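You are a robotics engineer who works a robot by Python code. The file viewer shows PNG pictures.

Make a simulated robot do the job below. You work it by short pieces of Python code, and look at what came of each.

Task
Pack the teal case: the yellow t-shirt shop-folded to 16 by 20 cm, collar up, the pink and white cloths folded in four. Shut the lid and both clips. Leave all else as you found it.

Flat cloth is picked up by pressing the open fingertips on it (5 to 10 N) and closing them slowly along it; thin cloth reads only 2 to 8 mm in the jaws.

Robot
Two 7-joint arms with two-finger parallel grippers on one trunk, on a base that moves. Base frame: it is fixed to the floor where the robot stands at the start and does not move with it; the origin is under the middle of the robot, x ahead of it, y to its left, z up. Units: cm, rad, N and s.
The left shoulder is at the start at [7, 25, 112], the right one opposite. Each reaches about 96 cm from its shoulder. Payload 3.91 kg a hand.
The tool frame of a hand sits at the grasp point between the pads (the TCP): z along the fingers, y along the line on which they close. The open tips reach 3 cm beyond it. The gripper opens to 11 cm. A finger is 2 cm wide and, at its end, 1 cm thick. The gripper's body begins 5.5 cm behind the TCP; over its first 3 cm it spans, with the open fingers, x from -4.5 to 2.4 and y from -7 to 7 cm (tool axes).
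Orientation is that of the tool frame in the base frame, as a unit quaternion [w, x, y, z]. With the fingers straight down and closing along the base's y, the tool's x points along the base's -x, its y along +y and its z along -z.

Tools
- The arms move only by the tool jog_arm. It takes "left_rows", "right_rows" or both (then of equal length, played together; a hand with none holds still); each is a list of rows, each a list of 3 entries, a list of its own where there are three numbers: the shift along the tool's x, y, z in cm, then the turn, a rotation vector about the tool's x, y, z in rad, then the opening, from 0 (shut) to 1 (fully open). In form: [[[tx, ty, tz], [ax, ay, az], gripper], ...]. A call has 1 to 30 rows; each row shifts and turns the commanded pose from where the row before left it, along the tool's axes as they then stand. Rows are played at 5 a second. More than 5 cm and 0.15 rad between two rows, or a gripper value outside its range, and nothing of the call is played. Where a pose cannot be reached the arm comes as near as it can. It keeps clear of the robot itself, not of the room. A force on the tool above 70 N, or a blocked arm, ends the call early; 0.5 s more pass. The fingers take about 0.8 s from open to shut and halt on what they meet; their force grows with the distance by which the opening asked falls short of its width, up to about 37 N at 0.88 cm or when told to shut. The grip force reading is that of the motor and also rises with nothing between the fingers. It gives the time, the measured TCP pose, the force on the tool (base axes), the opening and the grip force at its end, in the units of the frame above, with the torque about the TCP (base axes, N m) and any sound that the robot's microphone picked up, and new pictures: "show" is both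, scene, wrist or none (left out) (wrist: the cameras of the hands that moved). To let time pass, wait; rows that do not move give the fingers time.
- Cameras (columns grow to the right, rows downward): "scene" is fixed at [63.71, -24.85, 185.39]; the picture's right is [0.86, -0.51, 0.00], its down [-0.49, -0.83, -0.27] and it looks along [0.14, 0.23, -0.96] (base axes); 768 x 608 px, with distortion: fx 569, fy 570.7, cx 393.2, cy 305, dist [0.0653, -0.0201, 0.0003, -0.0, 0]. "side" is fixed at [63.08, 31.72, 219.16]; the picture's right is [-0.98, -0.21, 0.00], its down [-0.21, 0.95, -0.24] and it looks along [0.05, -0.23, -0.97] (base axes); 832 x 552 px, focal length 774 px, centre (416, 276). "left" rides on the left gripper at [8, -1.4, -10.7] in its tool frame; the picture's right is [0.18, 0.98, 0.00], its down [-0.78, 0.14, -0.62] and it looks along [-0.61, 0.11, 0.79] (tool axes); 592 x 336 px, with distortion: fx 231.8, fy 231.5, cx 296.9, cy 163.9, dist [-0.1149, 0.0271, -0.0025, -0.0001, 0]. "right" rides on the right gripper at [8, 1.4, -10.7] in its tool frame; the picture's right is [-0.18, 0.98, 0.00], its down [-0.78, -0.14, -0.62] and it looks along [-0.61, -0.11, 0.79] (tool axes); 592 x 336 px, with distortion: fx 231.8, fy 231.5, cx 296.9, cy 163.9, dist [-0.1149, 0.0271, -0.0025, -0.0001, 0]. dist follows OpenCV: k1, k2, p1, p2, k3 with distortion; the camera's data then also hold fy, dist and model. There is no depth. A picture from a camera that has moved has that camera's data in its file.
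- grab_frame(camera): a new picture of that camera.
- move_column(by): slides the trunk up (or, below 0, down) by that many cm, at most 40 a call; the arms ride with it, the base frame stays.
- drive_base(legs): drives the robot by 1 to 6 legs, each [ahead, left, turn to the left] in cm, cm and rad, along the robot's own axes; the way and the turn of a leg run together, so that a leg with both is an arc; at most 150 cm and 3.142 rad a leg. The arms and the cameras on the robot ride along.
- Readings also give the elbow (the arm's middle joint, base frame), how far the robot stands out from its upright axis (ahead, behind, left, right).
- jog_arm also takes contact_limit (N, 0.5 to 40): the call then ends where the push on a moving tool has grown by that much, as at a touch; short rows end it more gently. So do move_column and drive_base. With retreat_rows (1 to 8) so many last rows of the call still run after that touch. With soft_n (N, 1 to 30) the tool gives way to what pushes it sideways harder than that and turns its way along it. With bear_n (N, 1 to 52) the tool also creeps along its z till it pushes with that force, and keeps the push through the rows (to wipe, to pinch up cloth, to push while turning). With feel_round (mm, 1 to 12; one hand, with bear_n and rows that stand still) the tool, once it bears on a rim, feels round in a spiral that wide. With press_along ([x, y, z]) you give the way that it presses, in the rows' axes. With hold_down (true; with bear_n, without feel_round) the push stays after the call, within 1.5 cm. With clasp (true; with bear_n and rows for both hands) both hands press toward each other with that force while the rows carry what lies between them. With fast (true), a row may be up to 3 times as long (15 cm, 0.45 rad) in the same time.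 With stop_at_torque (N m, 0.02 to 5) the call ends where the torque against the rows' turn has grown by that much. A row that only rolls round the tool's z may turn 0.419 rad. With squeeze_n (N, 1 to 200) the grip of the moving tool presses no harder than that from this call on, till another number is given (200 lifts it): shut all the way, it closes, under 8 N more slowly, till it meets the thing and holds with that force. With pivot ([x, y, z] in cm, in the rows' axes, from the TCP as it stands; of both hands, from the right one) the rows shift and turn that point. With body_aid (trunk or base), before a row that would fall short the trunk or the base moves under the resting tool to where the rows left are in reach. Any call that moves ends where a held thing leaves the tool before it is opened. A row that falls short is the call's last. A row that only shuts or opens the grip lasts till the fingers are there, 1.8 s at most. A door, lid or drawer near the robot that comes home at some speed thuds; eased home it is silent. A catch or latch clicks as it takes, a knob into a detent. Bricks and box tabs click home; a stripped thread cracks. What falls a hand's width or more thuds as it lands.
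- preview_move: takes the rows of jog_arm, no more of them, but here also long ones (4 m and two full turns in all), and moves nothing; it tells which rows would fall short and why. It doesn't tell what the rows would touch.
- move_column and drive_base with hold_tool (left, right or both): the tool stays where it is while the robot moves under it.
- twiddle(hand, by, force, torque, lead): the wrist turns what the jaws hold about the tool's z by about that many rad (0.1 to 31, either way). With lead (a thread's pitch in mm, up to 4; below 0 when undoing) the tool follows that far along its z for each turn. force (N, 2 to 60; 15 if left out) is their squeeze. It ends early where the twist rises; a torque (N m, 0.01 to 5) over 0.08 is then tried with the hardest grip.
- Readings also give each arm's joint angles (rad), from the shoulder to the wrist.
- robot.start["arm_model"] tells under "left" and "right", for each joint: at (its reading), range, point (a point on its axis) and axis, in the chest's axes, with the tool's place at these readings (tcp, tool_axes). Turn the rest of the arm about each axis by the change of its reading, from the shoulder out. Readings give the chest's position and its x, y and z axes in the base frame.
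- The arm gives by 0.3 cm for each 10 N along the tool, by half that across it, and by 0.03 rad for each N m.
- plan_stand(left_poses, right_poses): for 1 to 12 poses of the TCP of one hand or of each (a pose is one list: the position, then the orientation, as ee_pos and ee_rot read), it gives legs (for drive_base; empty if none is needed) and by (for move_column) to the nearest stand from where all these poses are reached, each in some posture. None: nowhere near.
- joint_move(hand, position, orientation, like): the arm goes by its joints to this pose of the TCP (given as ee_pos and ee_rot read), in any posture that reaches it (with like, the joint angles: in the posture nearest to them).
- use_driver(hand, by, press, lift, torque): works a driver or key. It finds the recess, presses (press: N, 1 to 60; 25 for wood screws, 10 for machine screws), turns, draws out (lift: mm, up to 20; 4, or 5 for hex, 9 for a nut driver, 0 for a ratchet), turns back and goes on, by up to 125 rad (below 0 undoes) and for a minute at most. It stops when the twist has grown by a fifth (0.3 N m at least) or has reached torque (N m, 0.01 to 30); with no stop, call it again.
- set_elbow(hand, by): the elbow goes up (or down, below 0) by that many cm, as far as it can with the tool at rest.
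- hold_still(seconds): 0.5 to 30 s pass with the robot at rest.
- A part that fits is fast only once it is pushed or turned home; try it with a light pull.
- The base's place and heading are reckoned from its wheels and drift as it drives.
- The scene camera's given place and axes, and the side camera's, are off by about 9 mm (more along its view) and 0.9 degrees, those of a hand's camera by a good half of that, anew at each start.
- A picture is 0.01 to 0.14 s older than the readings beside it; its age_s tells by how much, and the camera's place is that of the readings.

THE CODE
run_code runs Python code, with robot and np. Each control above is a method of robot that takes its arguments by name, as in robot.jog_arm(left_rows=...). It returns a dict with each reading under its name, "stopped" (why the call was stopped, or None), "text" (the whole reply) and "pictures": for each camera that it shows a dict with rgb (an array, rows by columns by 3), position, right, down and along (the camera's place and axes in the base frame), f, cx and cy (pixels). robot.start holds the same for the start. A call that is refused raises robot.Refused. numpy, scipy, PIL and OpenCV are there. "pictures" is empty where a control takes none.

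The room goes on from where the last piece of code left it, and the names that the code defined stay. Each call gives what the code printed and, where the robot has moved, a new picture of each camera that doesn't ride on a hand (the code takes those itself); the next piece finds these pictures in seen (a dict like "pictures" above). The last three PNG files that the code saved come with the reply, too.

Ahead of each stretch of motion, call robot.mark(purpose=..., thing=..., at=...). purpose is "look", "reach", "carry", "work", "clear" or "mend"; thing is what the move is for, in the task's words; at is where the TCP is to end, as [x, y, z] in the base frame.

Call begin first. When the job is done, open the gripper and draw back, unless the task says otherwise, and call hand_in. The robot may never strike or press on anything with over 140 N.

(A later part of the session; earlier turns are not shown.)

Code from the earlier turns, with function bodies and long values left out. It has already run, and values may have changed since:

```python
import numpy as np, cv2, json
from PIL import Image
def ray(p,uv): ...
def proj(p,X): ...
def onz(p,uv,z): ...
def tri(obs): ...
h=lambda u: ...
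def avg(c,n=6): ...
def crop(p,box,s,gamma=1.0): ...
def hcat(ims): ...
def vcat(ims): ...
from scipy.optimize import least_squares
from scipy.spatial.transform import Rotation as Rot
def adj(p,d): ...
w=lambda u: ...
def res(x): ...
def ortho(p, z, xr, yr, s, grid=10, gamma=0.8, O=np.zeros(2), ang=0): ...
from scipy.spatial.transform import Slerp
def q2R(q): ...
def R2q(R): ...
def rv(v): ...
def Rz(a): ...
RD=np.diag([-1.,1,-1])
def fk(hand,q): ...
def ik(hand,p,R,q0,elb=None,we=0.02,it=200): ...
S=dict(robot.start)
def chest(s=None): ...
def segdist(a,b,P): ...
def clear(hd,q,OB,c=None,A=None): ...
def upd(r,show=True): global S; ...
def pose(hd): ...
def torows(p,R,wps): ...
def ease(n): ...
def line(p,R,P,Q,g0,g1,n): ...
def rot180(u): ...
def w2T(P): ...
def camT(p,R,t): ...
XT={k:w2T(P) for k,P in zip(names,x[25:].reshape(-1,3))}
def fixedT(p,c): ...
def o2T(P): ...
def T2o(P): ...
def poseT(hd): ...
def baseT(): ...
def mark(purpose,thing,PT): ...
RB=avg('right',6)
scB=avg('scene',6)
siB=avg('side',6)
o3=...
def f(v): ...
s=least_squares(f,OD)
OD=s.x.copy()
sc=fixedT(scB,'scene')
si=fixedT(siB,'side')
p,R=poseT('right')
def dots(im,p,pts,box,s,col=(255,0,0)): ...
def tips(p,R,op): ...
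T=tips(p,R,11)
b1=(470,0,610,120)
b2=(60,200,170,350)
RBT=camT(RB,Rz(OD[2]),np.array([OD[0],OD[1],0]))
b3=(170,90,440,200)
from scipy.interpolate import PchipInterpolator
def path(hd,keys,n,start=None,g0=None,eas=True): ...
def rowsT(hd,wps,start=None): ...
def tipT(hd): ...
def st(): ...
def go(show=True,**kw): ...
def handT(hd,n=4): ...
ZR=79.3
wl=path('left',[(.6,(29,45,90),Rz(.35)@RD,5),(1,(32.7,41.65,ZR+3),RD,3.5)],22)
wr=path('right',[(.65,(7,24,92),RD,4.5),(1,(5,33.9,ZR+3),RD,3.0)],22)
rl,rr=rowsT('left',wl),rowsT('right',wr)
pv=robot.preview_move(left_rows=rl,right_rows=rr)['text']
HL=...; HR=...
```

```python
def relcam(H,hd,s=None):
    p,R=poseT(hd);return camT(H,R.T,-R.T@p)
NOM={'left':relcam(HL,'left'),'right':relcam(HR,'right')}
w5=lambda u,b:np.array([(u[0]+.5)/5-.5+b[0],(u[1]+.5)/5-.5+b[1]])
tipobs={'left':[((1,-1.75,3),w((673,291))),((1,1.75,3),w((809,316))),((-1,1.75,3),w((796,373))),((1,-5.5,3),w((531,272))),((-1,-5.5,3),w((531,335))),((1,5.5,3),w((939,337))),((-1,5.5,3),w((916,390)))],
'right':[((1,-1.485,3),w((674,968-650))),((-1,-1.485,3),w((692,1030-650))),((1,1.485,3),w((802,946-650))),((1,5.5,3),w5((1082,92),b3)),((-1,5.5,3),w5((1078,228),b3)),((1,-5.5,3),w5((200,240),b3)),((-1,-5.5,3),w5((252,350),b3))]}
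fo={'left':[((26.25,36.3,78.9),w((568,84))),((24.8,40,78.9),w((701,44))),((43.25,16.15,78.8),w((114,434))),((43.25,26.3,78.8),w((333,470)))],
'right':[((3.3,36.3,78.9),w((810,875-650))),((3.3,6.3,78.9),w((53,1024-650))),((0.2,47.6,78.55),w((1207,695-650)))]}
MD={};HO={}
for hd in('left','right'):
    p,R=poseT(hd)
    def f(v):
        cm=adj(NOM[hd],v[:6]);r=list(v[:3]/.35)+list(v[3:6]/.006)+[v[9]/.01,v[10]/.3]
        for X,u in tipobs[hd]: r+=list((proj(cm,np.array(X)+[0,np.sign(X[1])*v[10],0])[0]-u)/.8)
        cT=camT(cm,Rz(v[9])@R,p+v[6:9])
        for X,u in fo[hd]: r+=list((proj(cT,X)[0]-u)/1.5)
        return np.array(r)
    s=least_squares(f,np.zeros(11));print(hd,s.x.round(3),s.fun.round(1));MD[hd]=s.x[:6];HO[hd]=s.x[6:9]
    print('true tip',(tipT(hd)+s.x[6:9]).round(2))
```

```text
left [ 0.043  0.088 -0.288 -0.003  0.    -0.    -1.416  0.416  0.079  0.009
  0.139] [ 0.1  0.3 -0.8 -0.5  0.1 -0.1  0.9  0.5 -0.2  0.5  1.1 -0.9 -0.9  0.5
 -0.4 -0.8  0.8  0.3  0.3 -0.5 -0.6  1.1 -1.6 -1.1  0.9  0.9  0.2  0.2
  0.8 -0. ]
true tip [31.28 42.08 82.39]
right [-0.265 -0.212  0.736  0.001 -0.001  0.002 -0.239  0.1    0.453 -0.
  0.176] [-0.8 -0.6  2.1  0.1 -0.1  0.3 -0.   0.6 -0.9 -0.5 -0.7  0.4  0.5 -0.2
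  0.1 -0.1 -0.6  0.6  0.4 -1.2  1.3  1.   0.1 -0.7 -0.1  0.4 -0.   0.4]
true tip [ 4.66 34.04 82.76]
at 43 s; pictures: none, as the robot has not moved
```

```python
wl=path('left',[(.6,(33.8,41.3,80.9),RD,3.5),(1,(33.9,41.25,79.9),RD,3.5)],4)
wr=path('right',[(.6,(5.2,33.8,80.8),RD,3.0),(1,(5.2,33.8,79.7),RD,3.0)],4)
mark('reach','yellow t-shirt: left sleeve and hem corner',(33.9,41.25,82))
go(left_rows=rowsT('left',wl),right_rows=rowsT('right',wr))
def still(g,n): return [[[0,0,0],[0,0,0],g/11]]*n
go(left_rows=still(3.5,3),right_rows=still(3,3),bear_n=7)
def hands(name='a.png',bx=(0,0,592,260),s=2.5,g=1):
    global HL,HR
    HL,HR=handT('left'),handT('right')
    vcat([crop(H,bx,s,g) for H in(HL,HR)]).save(name)
hands()
```

```text
t 43.9 stopped None
  > left joints allow a turn about the tool's z of: [4.014, -2.094]
  > right joints allow a turn about the tool's z of: [4.887, -1.92]
  left tip [33.95 41.24 79.93] z [ 0. -0. -1.] x [-1.  0. -0.] F [-0.1  0.3  0.4] op 3.5 gf 0.1 q [1.27, 0.68, -1.77, 1.58, 1.32, -1.19, 0.97] el [ 13.  68. 116.]
  right tip [ 5.25 33.77 79.75] z [ 0. -0. -1.] x [-1.  0. -0.] F [ 0.4 -0.2  0.5] op 2.97 gf 0.1 q [1.18, -0.08, -1.92, 1.8, -2.04, 1.38, -1.15] el [ 18.  -0. 110.]
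t 44.8 stopped None
  > left joints allow a turn about the tool's z of: [4.014, -2.094]
  > right joints allow a turn about the tool's z of: [4.887, -1.92]
  left tip [33.92 41.24 79.09] z [ 0. -0. -1.] x [-1.  0. -0.] F [-0.1  0.3  0.2] op 3.5 gf 0.0 q [1.26, 0.67, -1.77, 1.57, 1.31, -1.18, 0.97] el [ 13.  68. 116.]
  right tip [ 5.17 33.76 79.06] z [ 0. -0. -1.] x [-1.  0. -0.] F [-0.1  0.   0.4] op 2.97 gf 0.1 q [1.16, -0.08, -1.93, 1.78, -2.05, 1.37, -1.15] el [ 18.   0. 110.]
at 45 s; pictures: scene, side, a.png
```

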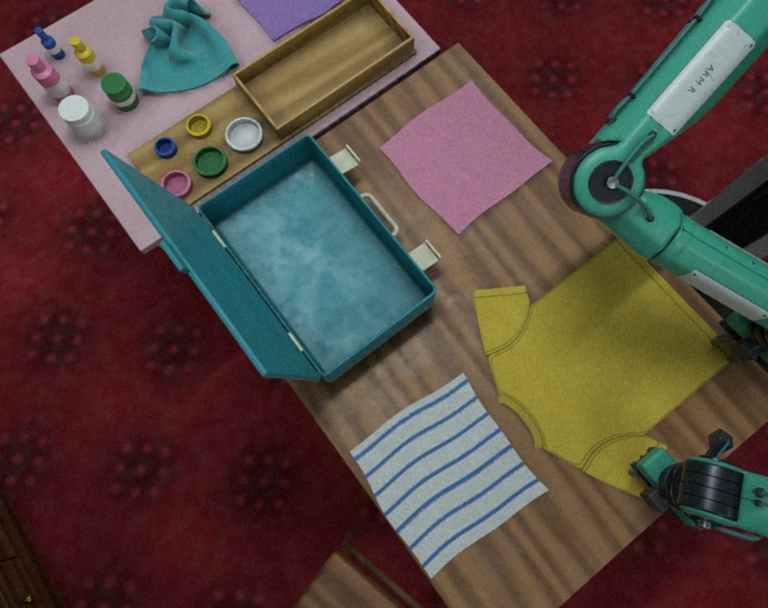

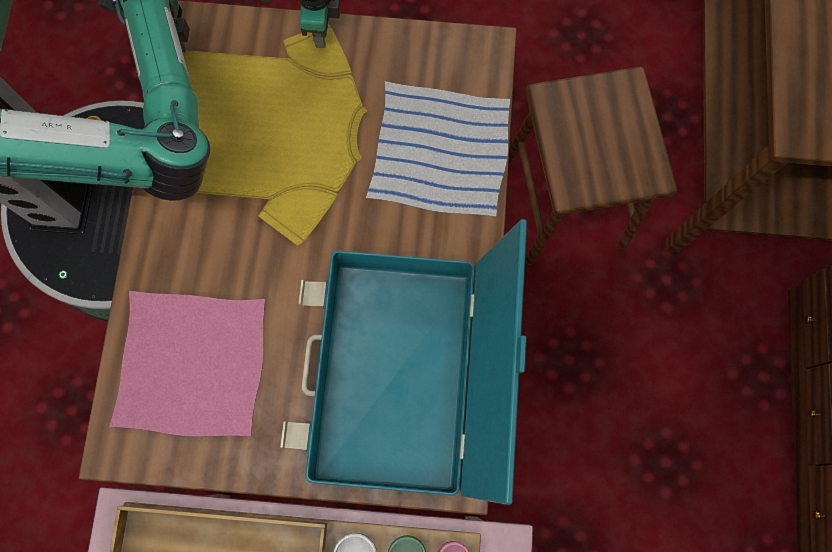

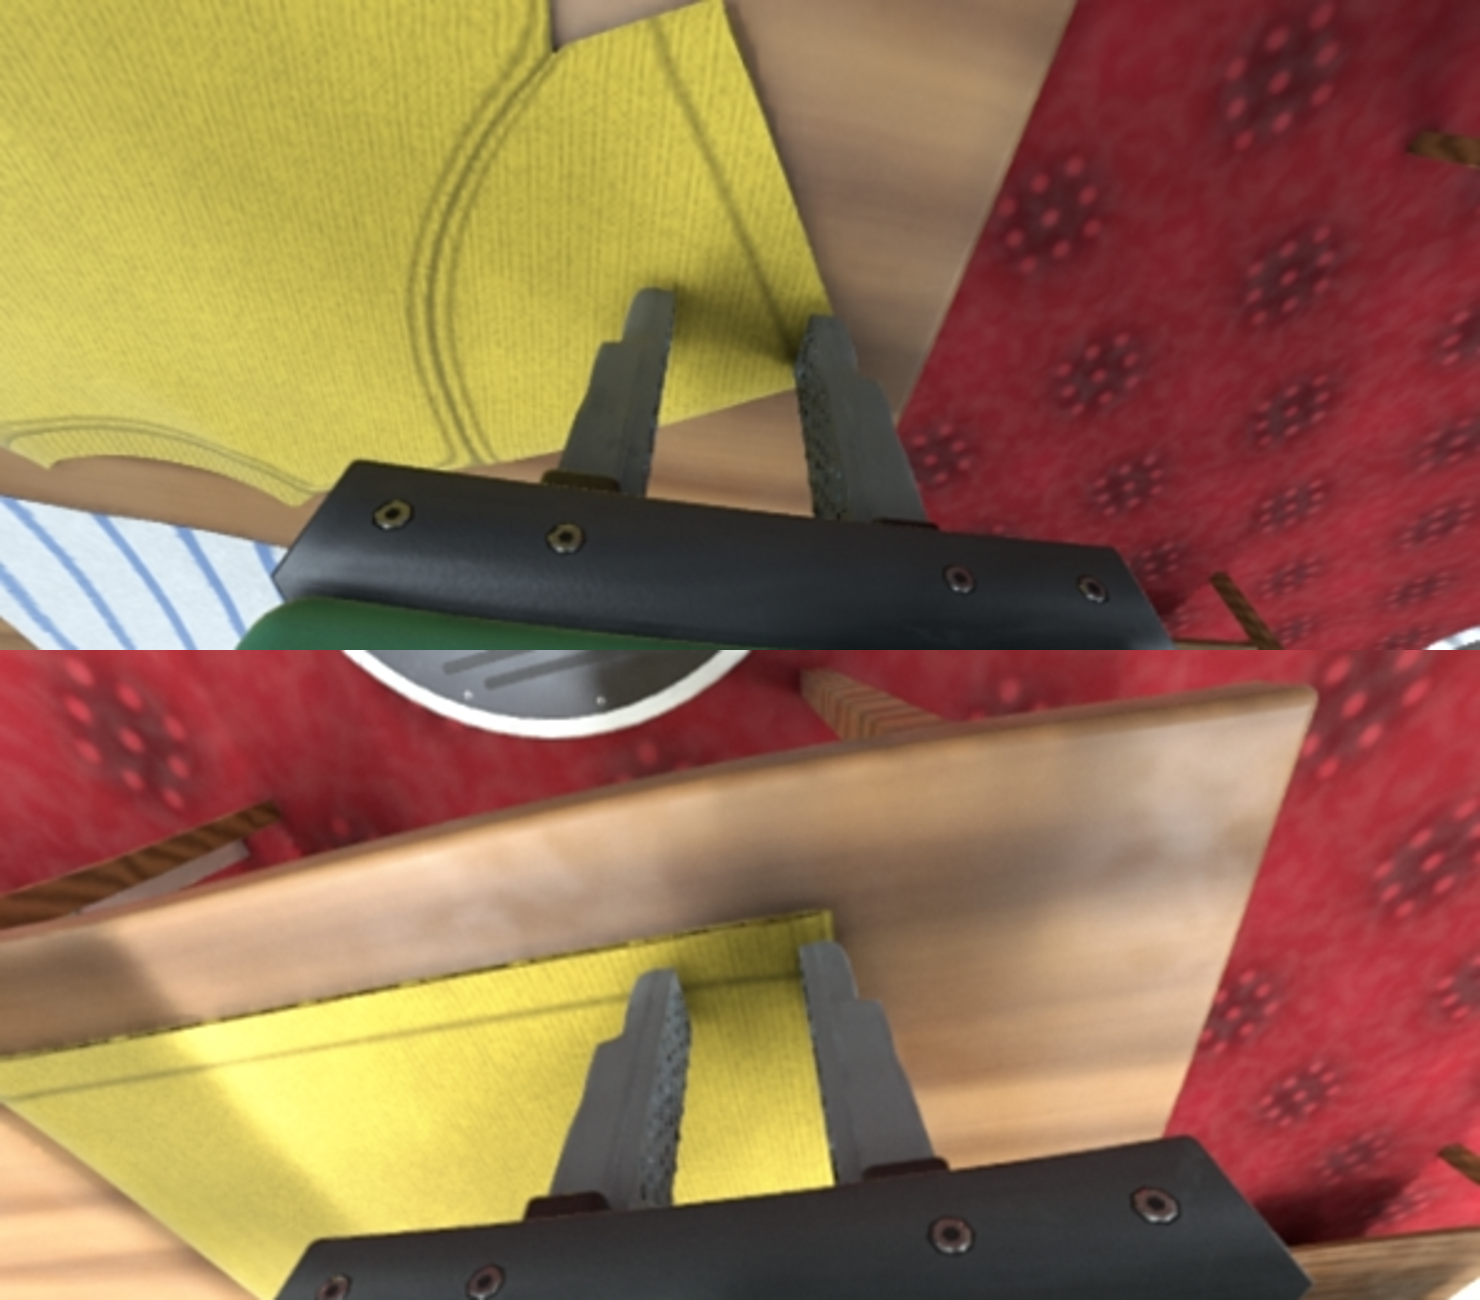

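```python
go(left_rows=still(3.5,6),right_rows=still(3,6),bear_n=7)
hands(bx=(200,60,420,200),s=5)
```

```text
t 46.2 stopped None
  > left joints allow a turn about the tool's z of: [4.014, -2.094]
  > right joints allow a turn about the tool's z of: [4.887, -1.92]
  left tip [33.96 41.2  78.64] z [ 0. -0. -1.] x [-1.  0. -0.] F [-1.2  0.7  7. ] op 3.5 gf 0.2 q [1.25, 0.67, -1.77, 1.55, 1.3, -1.18, 0.96] el [ 13.  68. 115.]
  right tip [ 5.15 33.75 78.27] z [ 0. -0. -1.] x [-1.  0. -0.] F [ 0.9 -0.8  8.1] op 2.97 gf 0.0 q [1.16, -0.09, -1.94, 1.77, -2.06, 1.36, -1.16] el [ 18.   0. 109.]
at 46 s; pictures: scene, side, a.png
```

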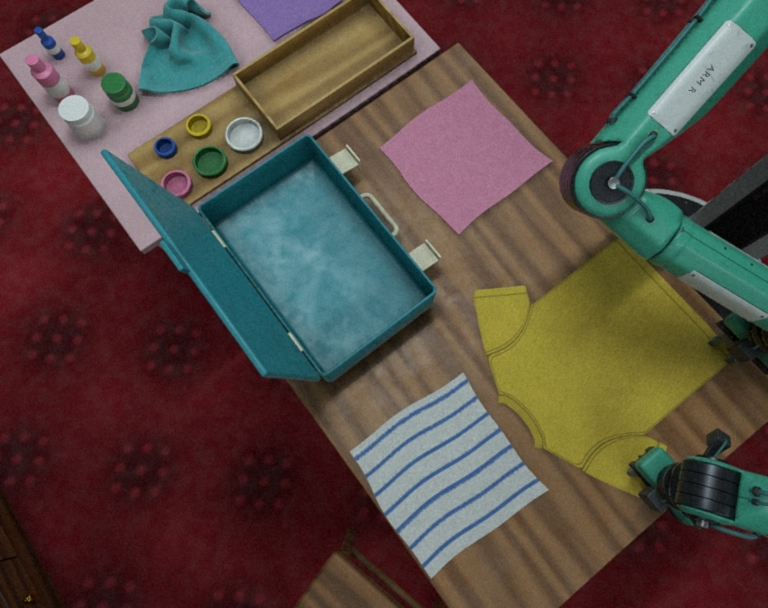

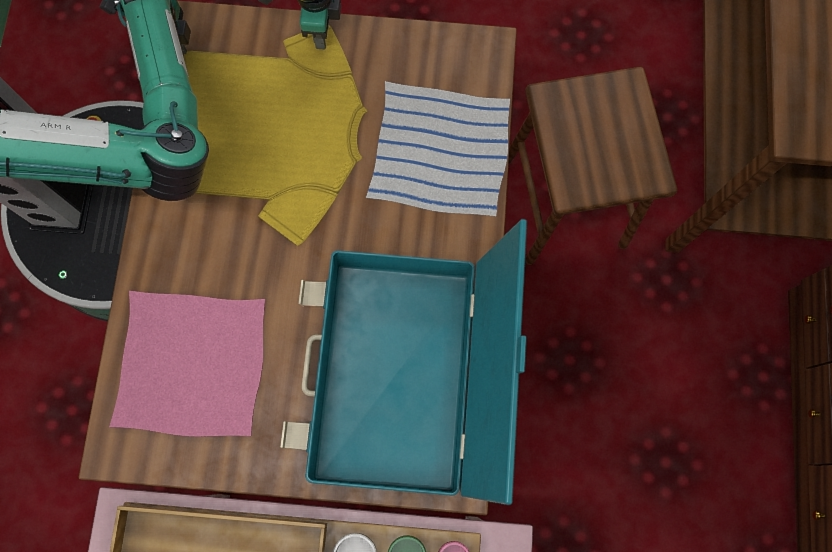

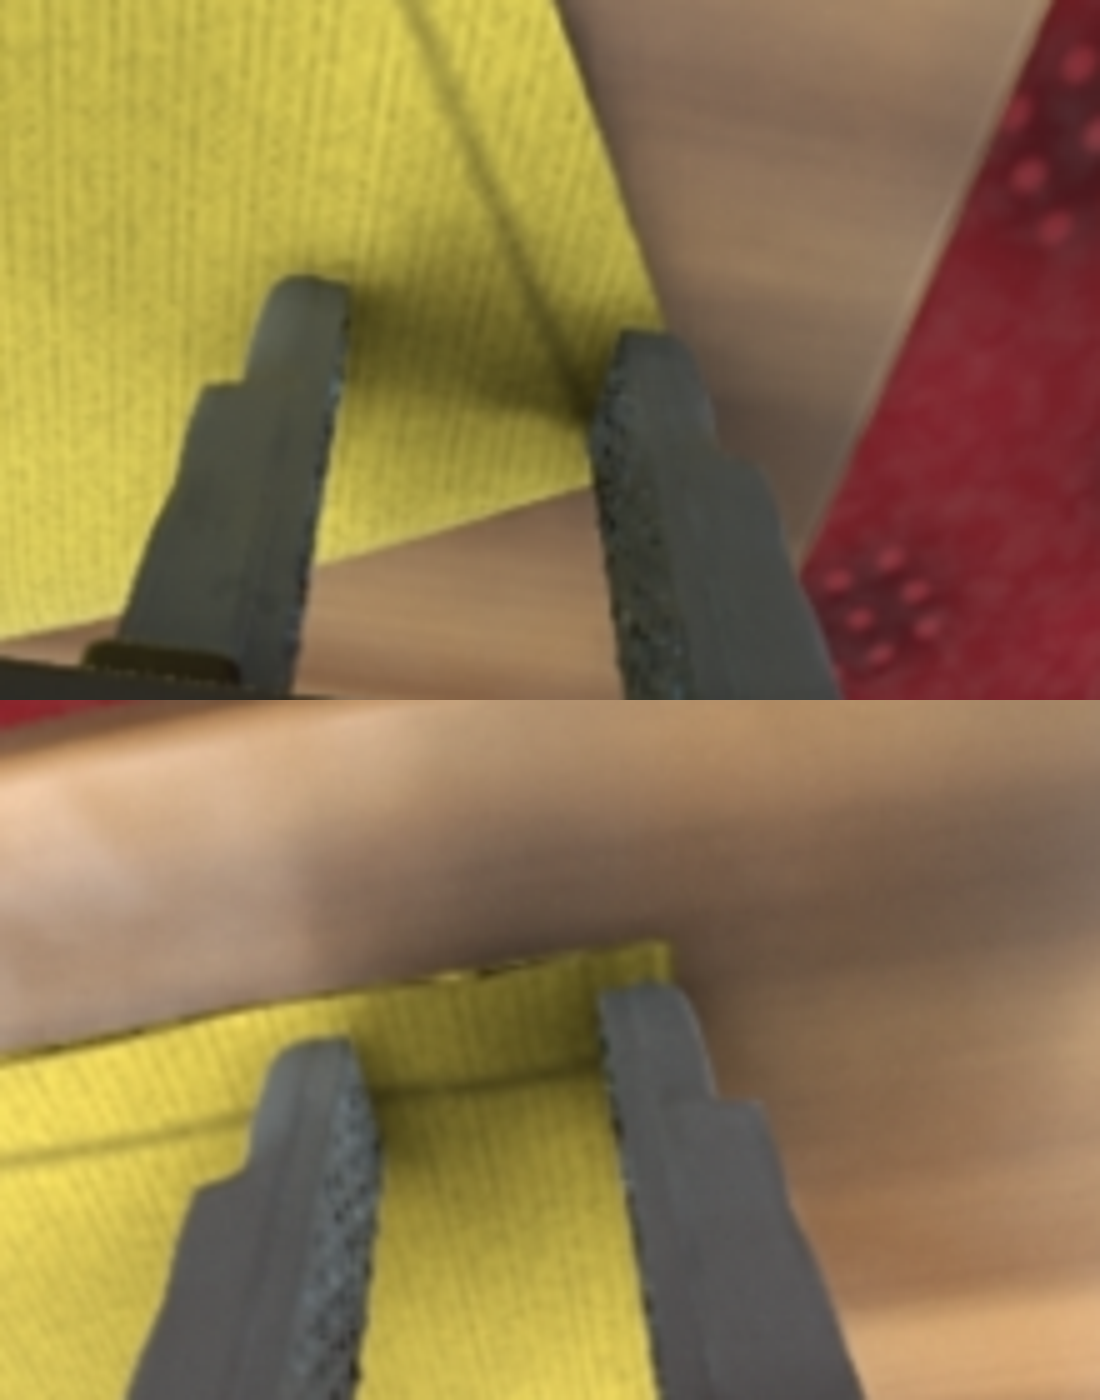

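```python
def closing(g0,n,sy,sx=0):
    return [[[sx/n,sy/n,0],[0,0,0],max(0,g0*(1-(i+1)/n))/11] for i in range(n)]+still(0,2)
mark('work','yellow t-shirt: pinch sleeve and hem',(33.9,39.7,81.6))
go(left_rows=closing(3.5,7,-1.5),right_rows=closing(3,7,-1.3),bear_n=7)
hands(bx=(150,20,450,200),s=4)
```

```text
t 48.2 stopped None
  > left joints allow a turn about the tool's z of: [4.014, -2.094]
  > right joints allow a turn about the tool's z of: [4.887, -1.92]
  left tip [34.01 39.83 78.63] z [ 0.01  0.   -1.  ] x [-1.    0.   -0.01] F [-0.   2.   6.8] op 0.45 gf 5.9 q [1.25, 0.64, -1.76, 1.55, 1.29, -1.19, 1.0] el [ 13.  67. 115.]
  right tip [ 5.17 32.56 78.29] z [ 0.  0. -1.] x [-1. -0. -0.] F [-0.6  1.8  6.8] op 0.36 gf 37.4 q [1.16, -0.05, -1.95, 1.8, -2.07, 1.35, -1.16] el [ 18.  -1. 110.]
at 48 s; pictures: scene, side, a.png
```

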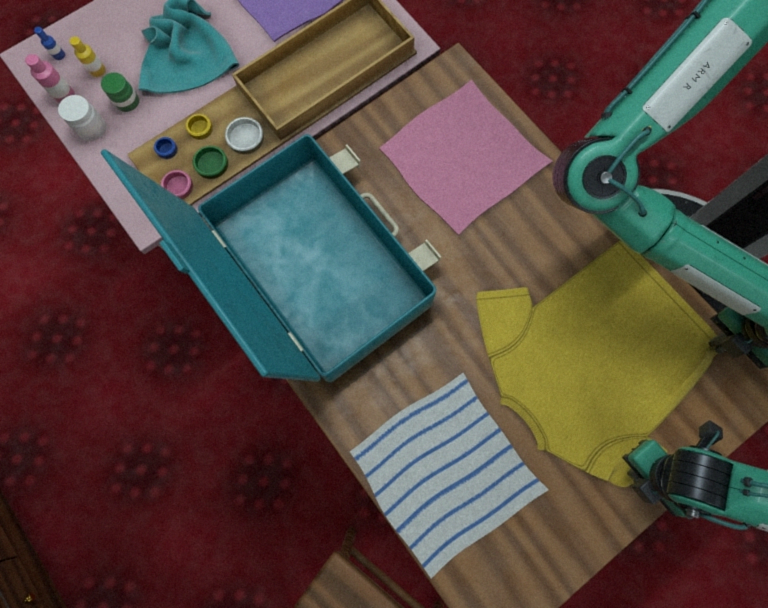

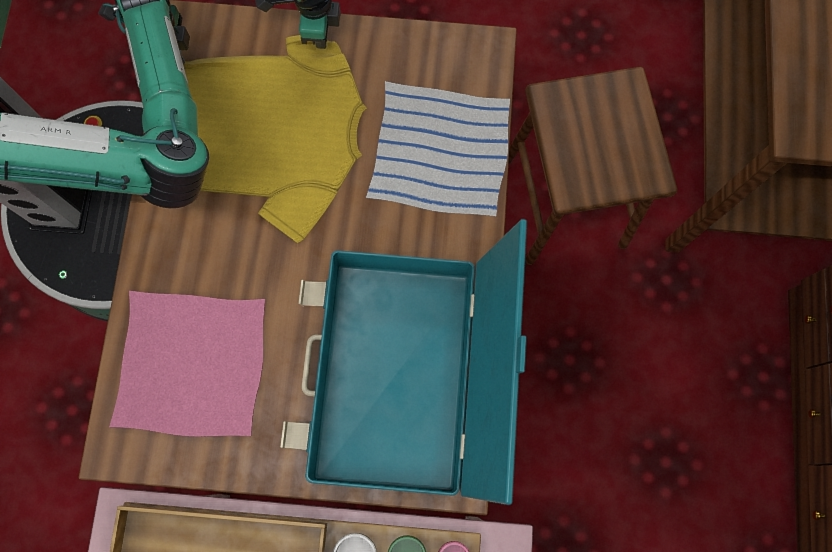

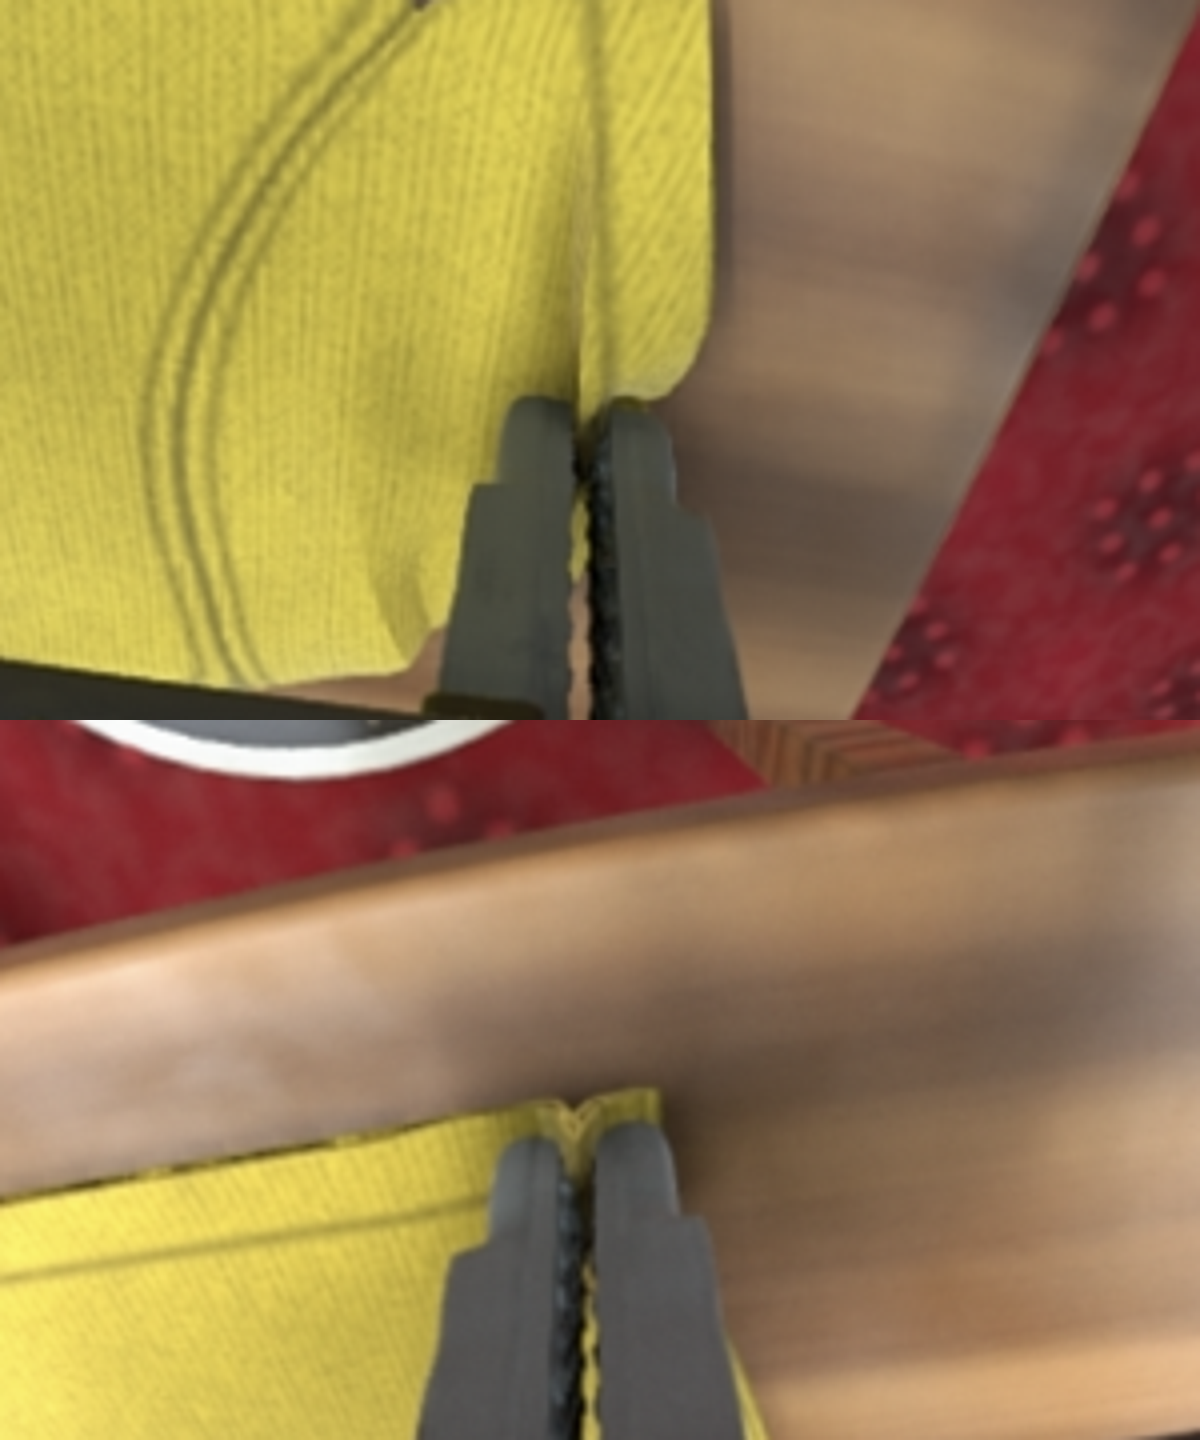

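```python
def views(xr=(-3,50),yr=(-8,52),s=13,z=78.9,name='b.png',n=4,grid=5):
    global sc,si
    sc=fixedT(avg('scene',n),'scene');si=fixedT(avg('side',n),'side')
    hcat([ortho(c,z,xr,yr,s,grid) for c in(sc,si)]).save(name)
views()
r=robot.grab_frame(camera='left');print(r['text'][:900])
```

```text
taken
at 48 s; pictures: b.png
```

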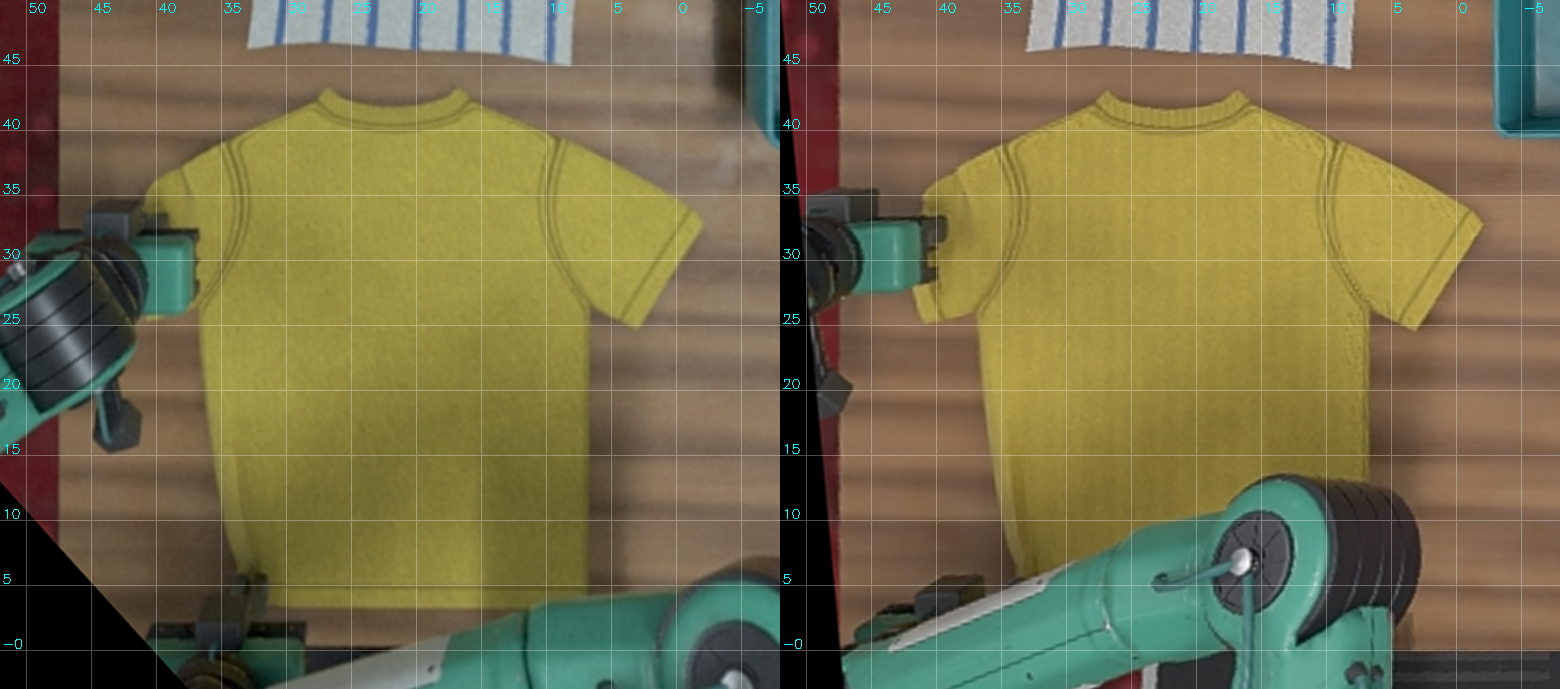

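```python
def Rx(a): return rv([a,0,0])
def Ry(a): return rv([0,a,0])
def arcpt(p0,d,R,phi,hend,hx=0,k=.13,Rend=None):
    Rend=R if Rend is None else Rend
    f=phi/np.pi; r=(R+(Rend-R)*f)*(1-k*abs(np.sin(2*phi))**1.5)
    return np.array(p0)+np.array(d)*(R-r*np.cos(phi))+np.array([0,0,1])*(r*np.sin(phi)+hend*f**2+hx*np.sin(phi))
def sm(t): t=np.clip(t,0,1);return t*t*(3-2*t)
def wp(tip,R,g): return (np.array(tip,float)-3*R[:,2],R,g/11)
pL0,pR0=tipT('left'),tipT('right');d=np.array([0,-1.,0])
N=22;ph=np.pi*ease(N)
WL=[wp(arcpt(pL0,d,10.4,a,1.5,-.5,Rend=9.9),Rx(np.radians(35)*sm((a/np.pi-.15)/.85))@RD,0) for a in ph]
WR=[wp(arcpt(pR0,d,2.85,a,1.6,.3,Rend=2.5),Rx(np.radians(42)*sm((a/np.pi-.15)/.85))@RD,0) for a in ph]
rl,rr=rowsT('left',WL),rowsT('right',WR)
print(robot.preview_move(left_rows=rl,right_rows=rr)['text'])
mark('work','yellow t-shirt: fold left side in',WL[-1][0])
go(left_rows=rl[:12],right_rows=rr[:12])
hands();views()
```

```text
every row is in reach
t 51.3 stopped None
  > left joints allow a turn about the tool's z of: [4.189, -1.745]
  > right joints allow a turn about the tool's z of: [5.061, -2.967]
  left tip [33.96 27.53 88.03] z [-0.    0.29 -0.96] x [-1. -0.  0.] F [-0.1  0.2 -0.2] op 0.42 gf 4.7 q [1.41, 0.29, -1.78, 1.49, 1.34, -1.58, 1.26] el [ 20.  54. 119.]
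  right tip [ 5.15 29.1  81.39] z [-0.    0.35 -0.94] x [-1. -0.  0.] F [0.5 0.3 0.3] op 0.34 gf 36.4 q [1.14, 0.24, -1.92, 2.08, -2.31, 1.09, -1.14] el [ 17. -13. 109.]
at 52 s; pictures: scene, side, a.png, b.png
```

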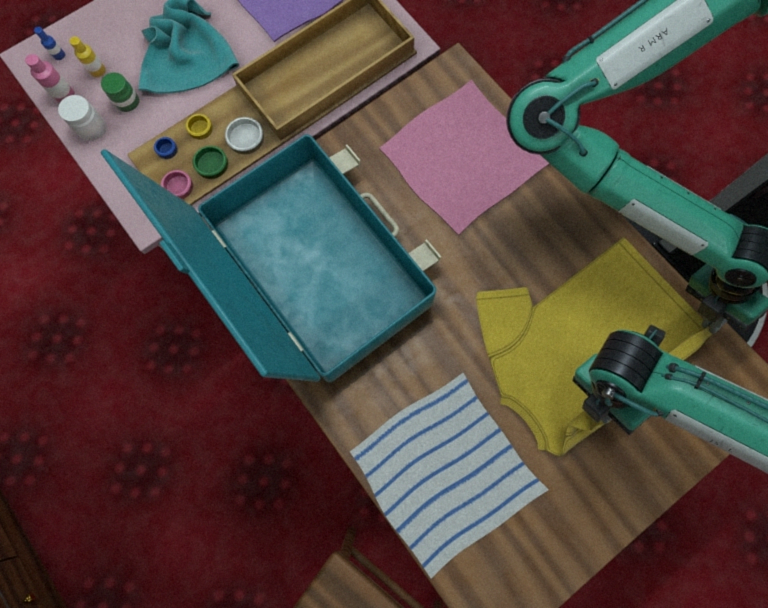

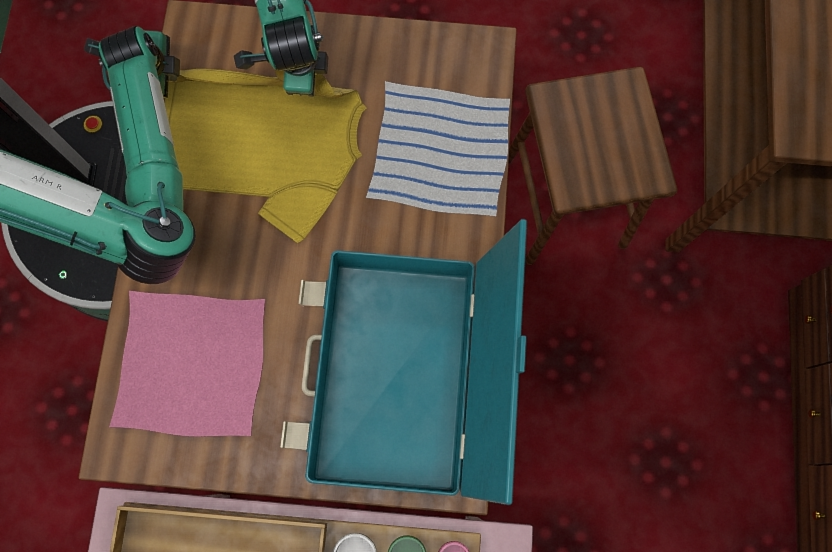

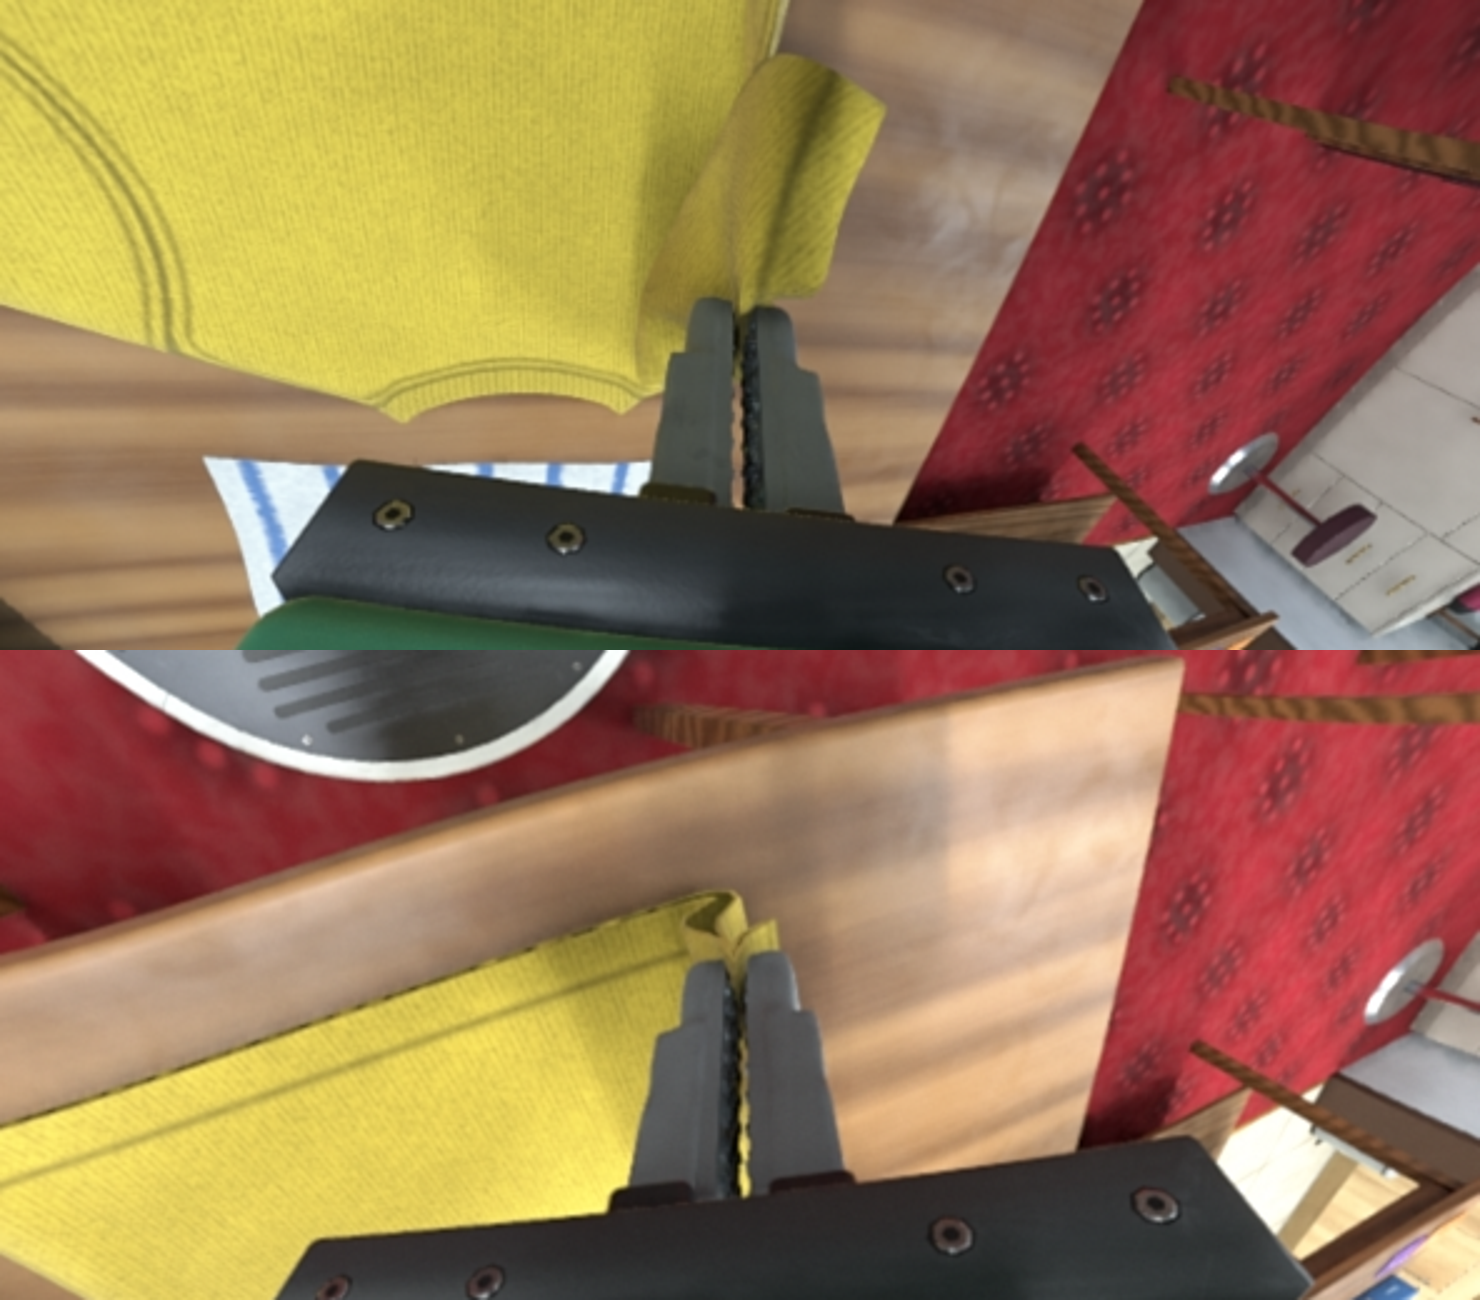

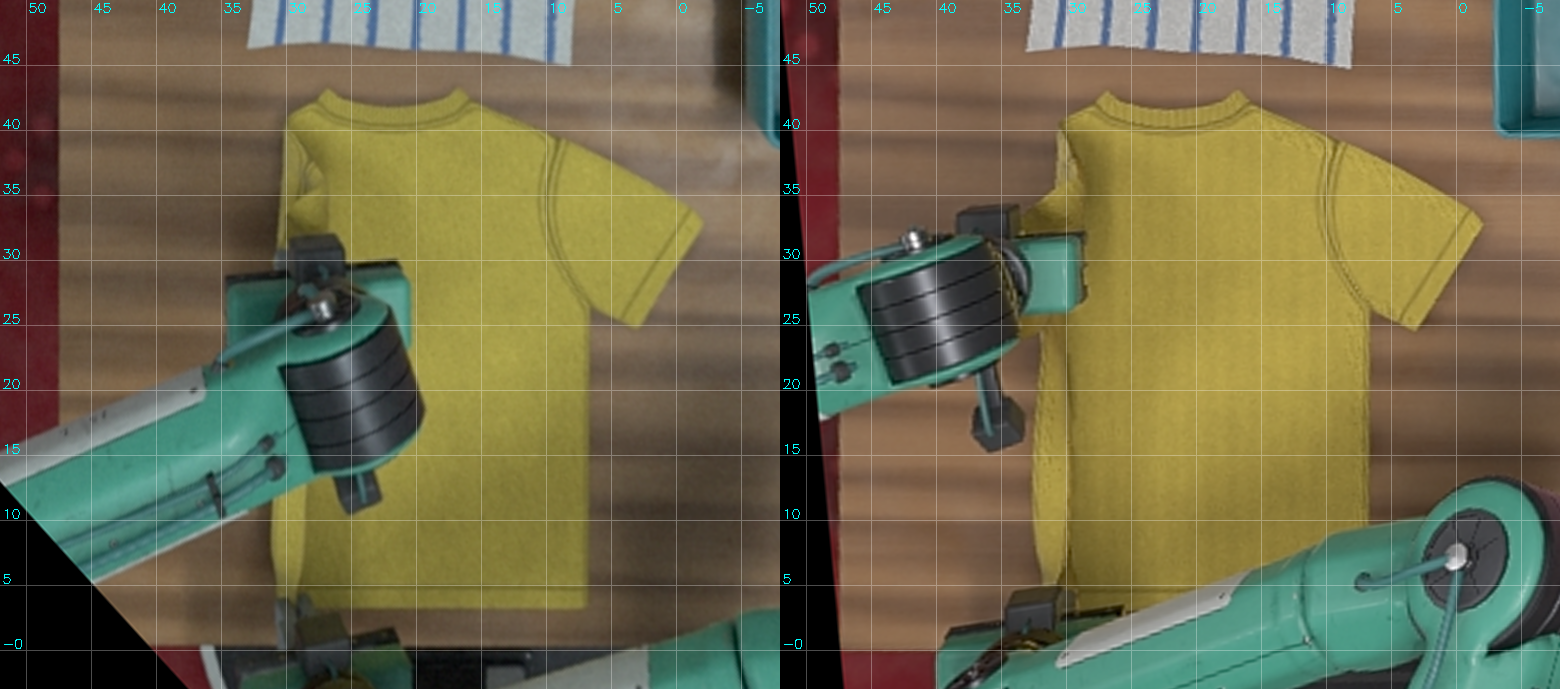

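```python
go(left_rows=rowsT('left',WL[12:]),right_rows=rowsT('right',WR[12:]))
hands();views()
```

```text
t 54.8 stopped None
  > left joints allow a turn about the tool's z of: [4.189, -1.745]
  > right joints allow a turn about the tool's z of: [5.585, -2.269]
  left tip [34.02 19.52 80.14] z [-0.    0.57 -0.82] x [-1.  0.  0.] F [-0.2  0.1  0.2] op 0.42 gf 4.8 q [1.28, -0.13, -1.93, 0.98, 1.27, -1.71, 1.22] el [ 19.  38. 114.]
  right tip [ 5.27 27.25 79.84] z [-0.    0.67 -0.74] x [-1.  0.  0.] F [0.2 0.4 0.4] op 0.34 gf 36.9 q [0.98, 0.5, -1.91, 2.11, -2.59, 0.66, -1.23] el [ 11. -23. 105.]
at 55 s; pictures: scene, side, a.png, b.png
```

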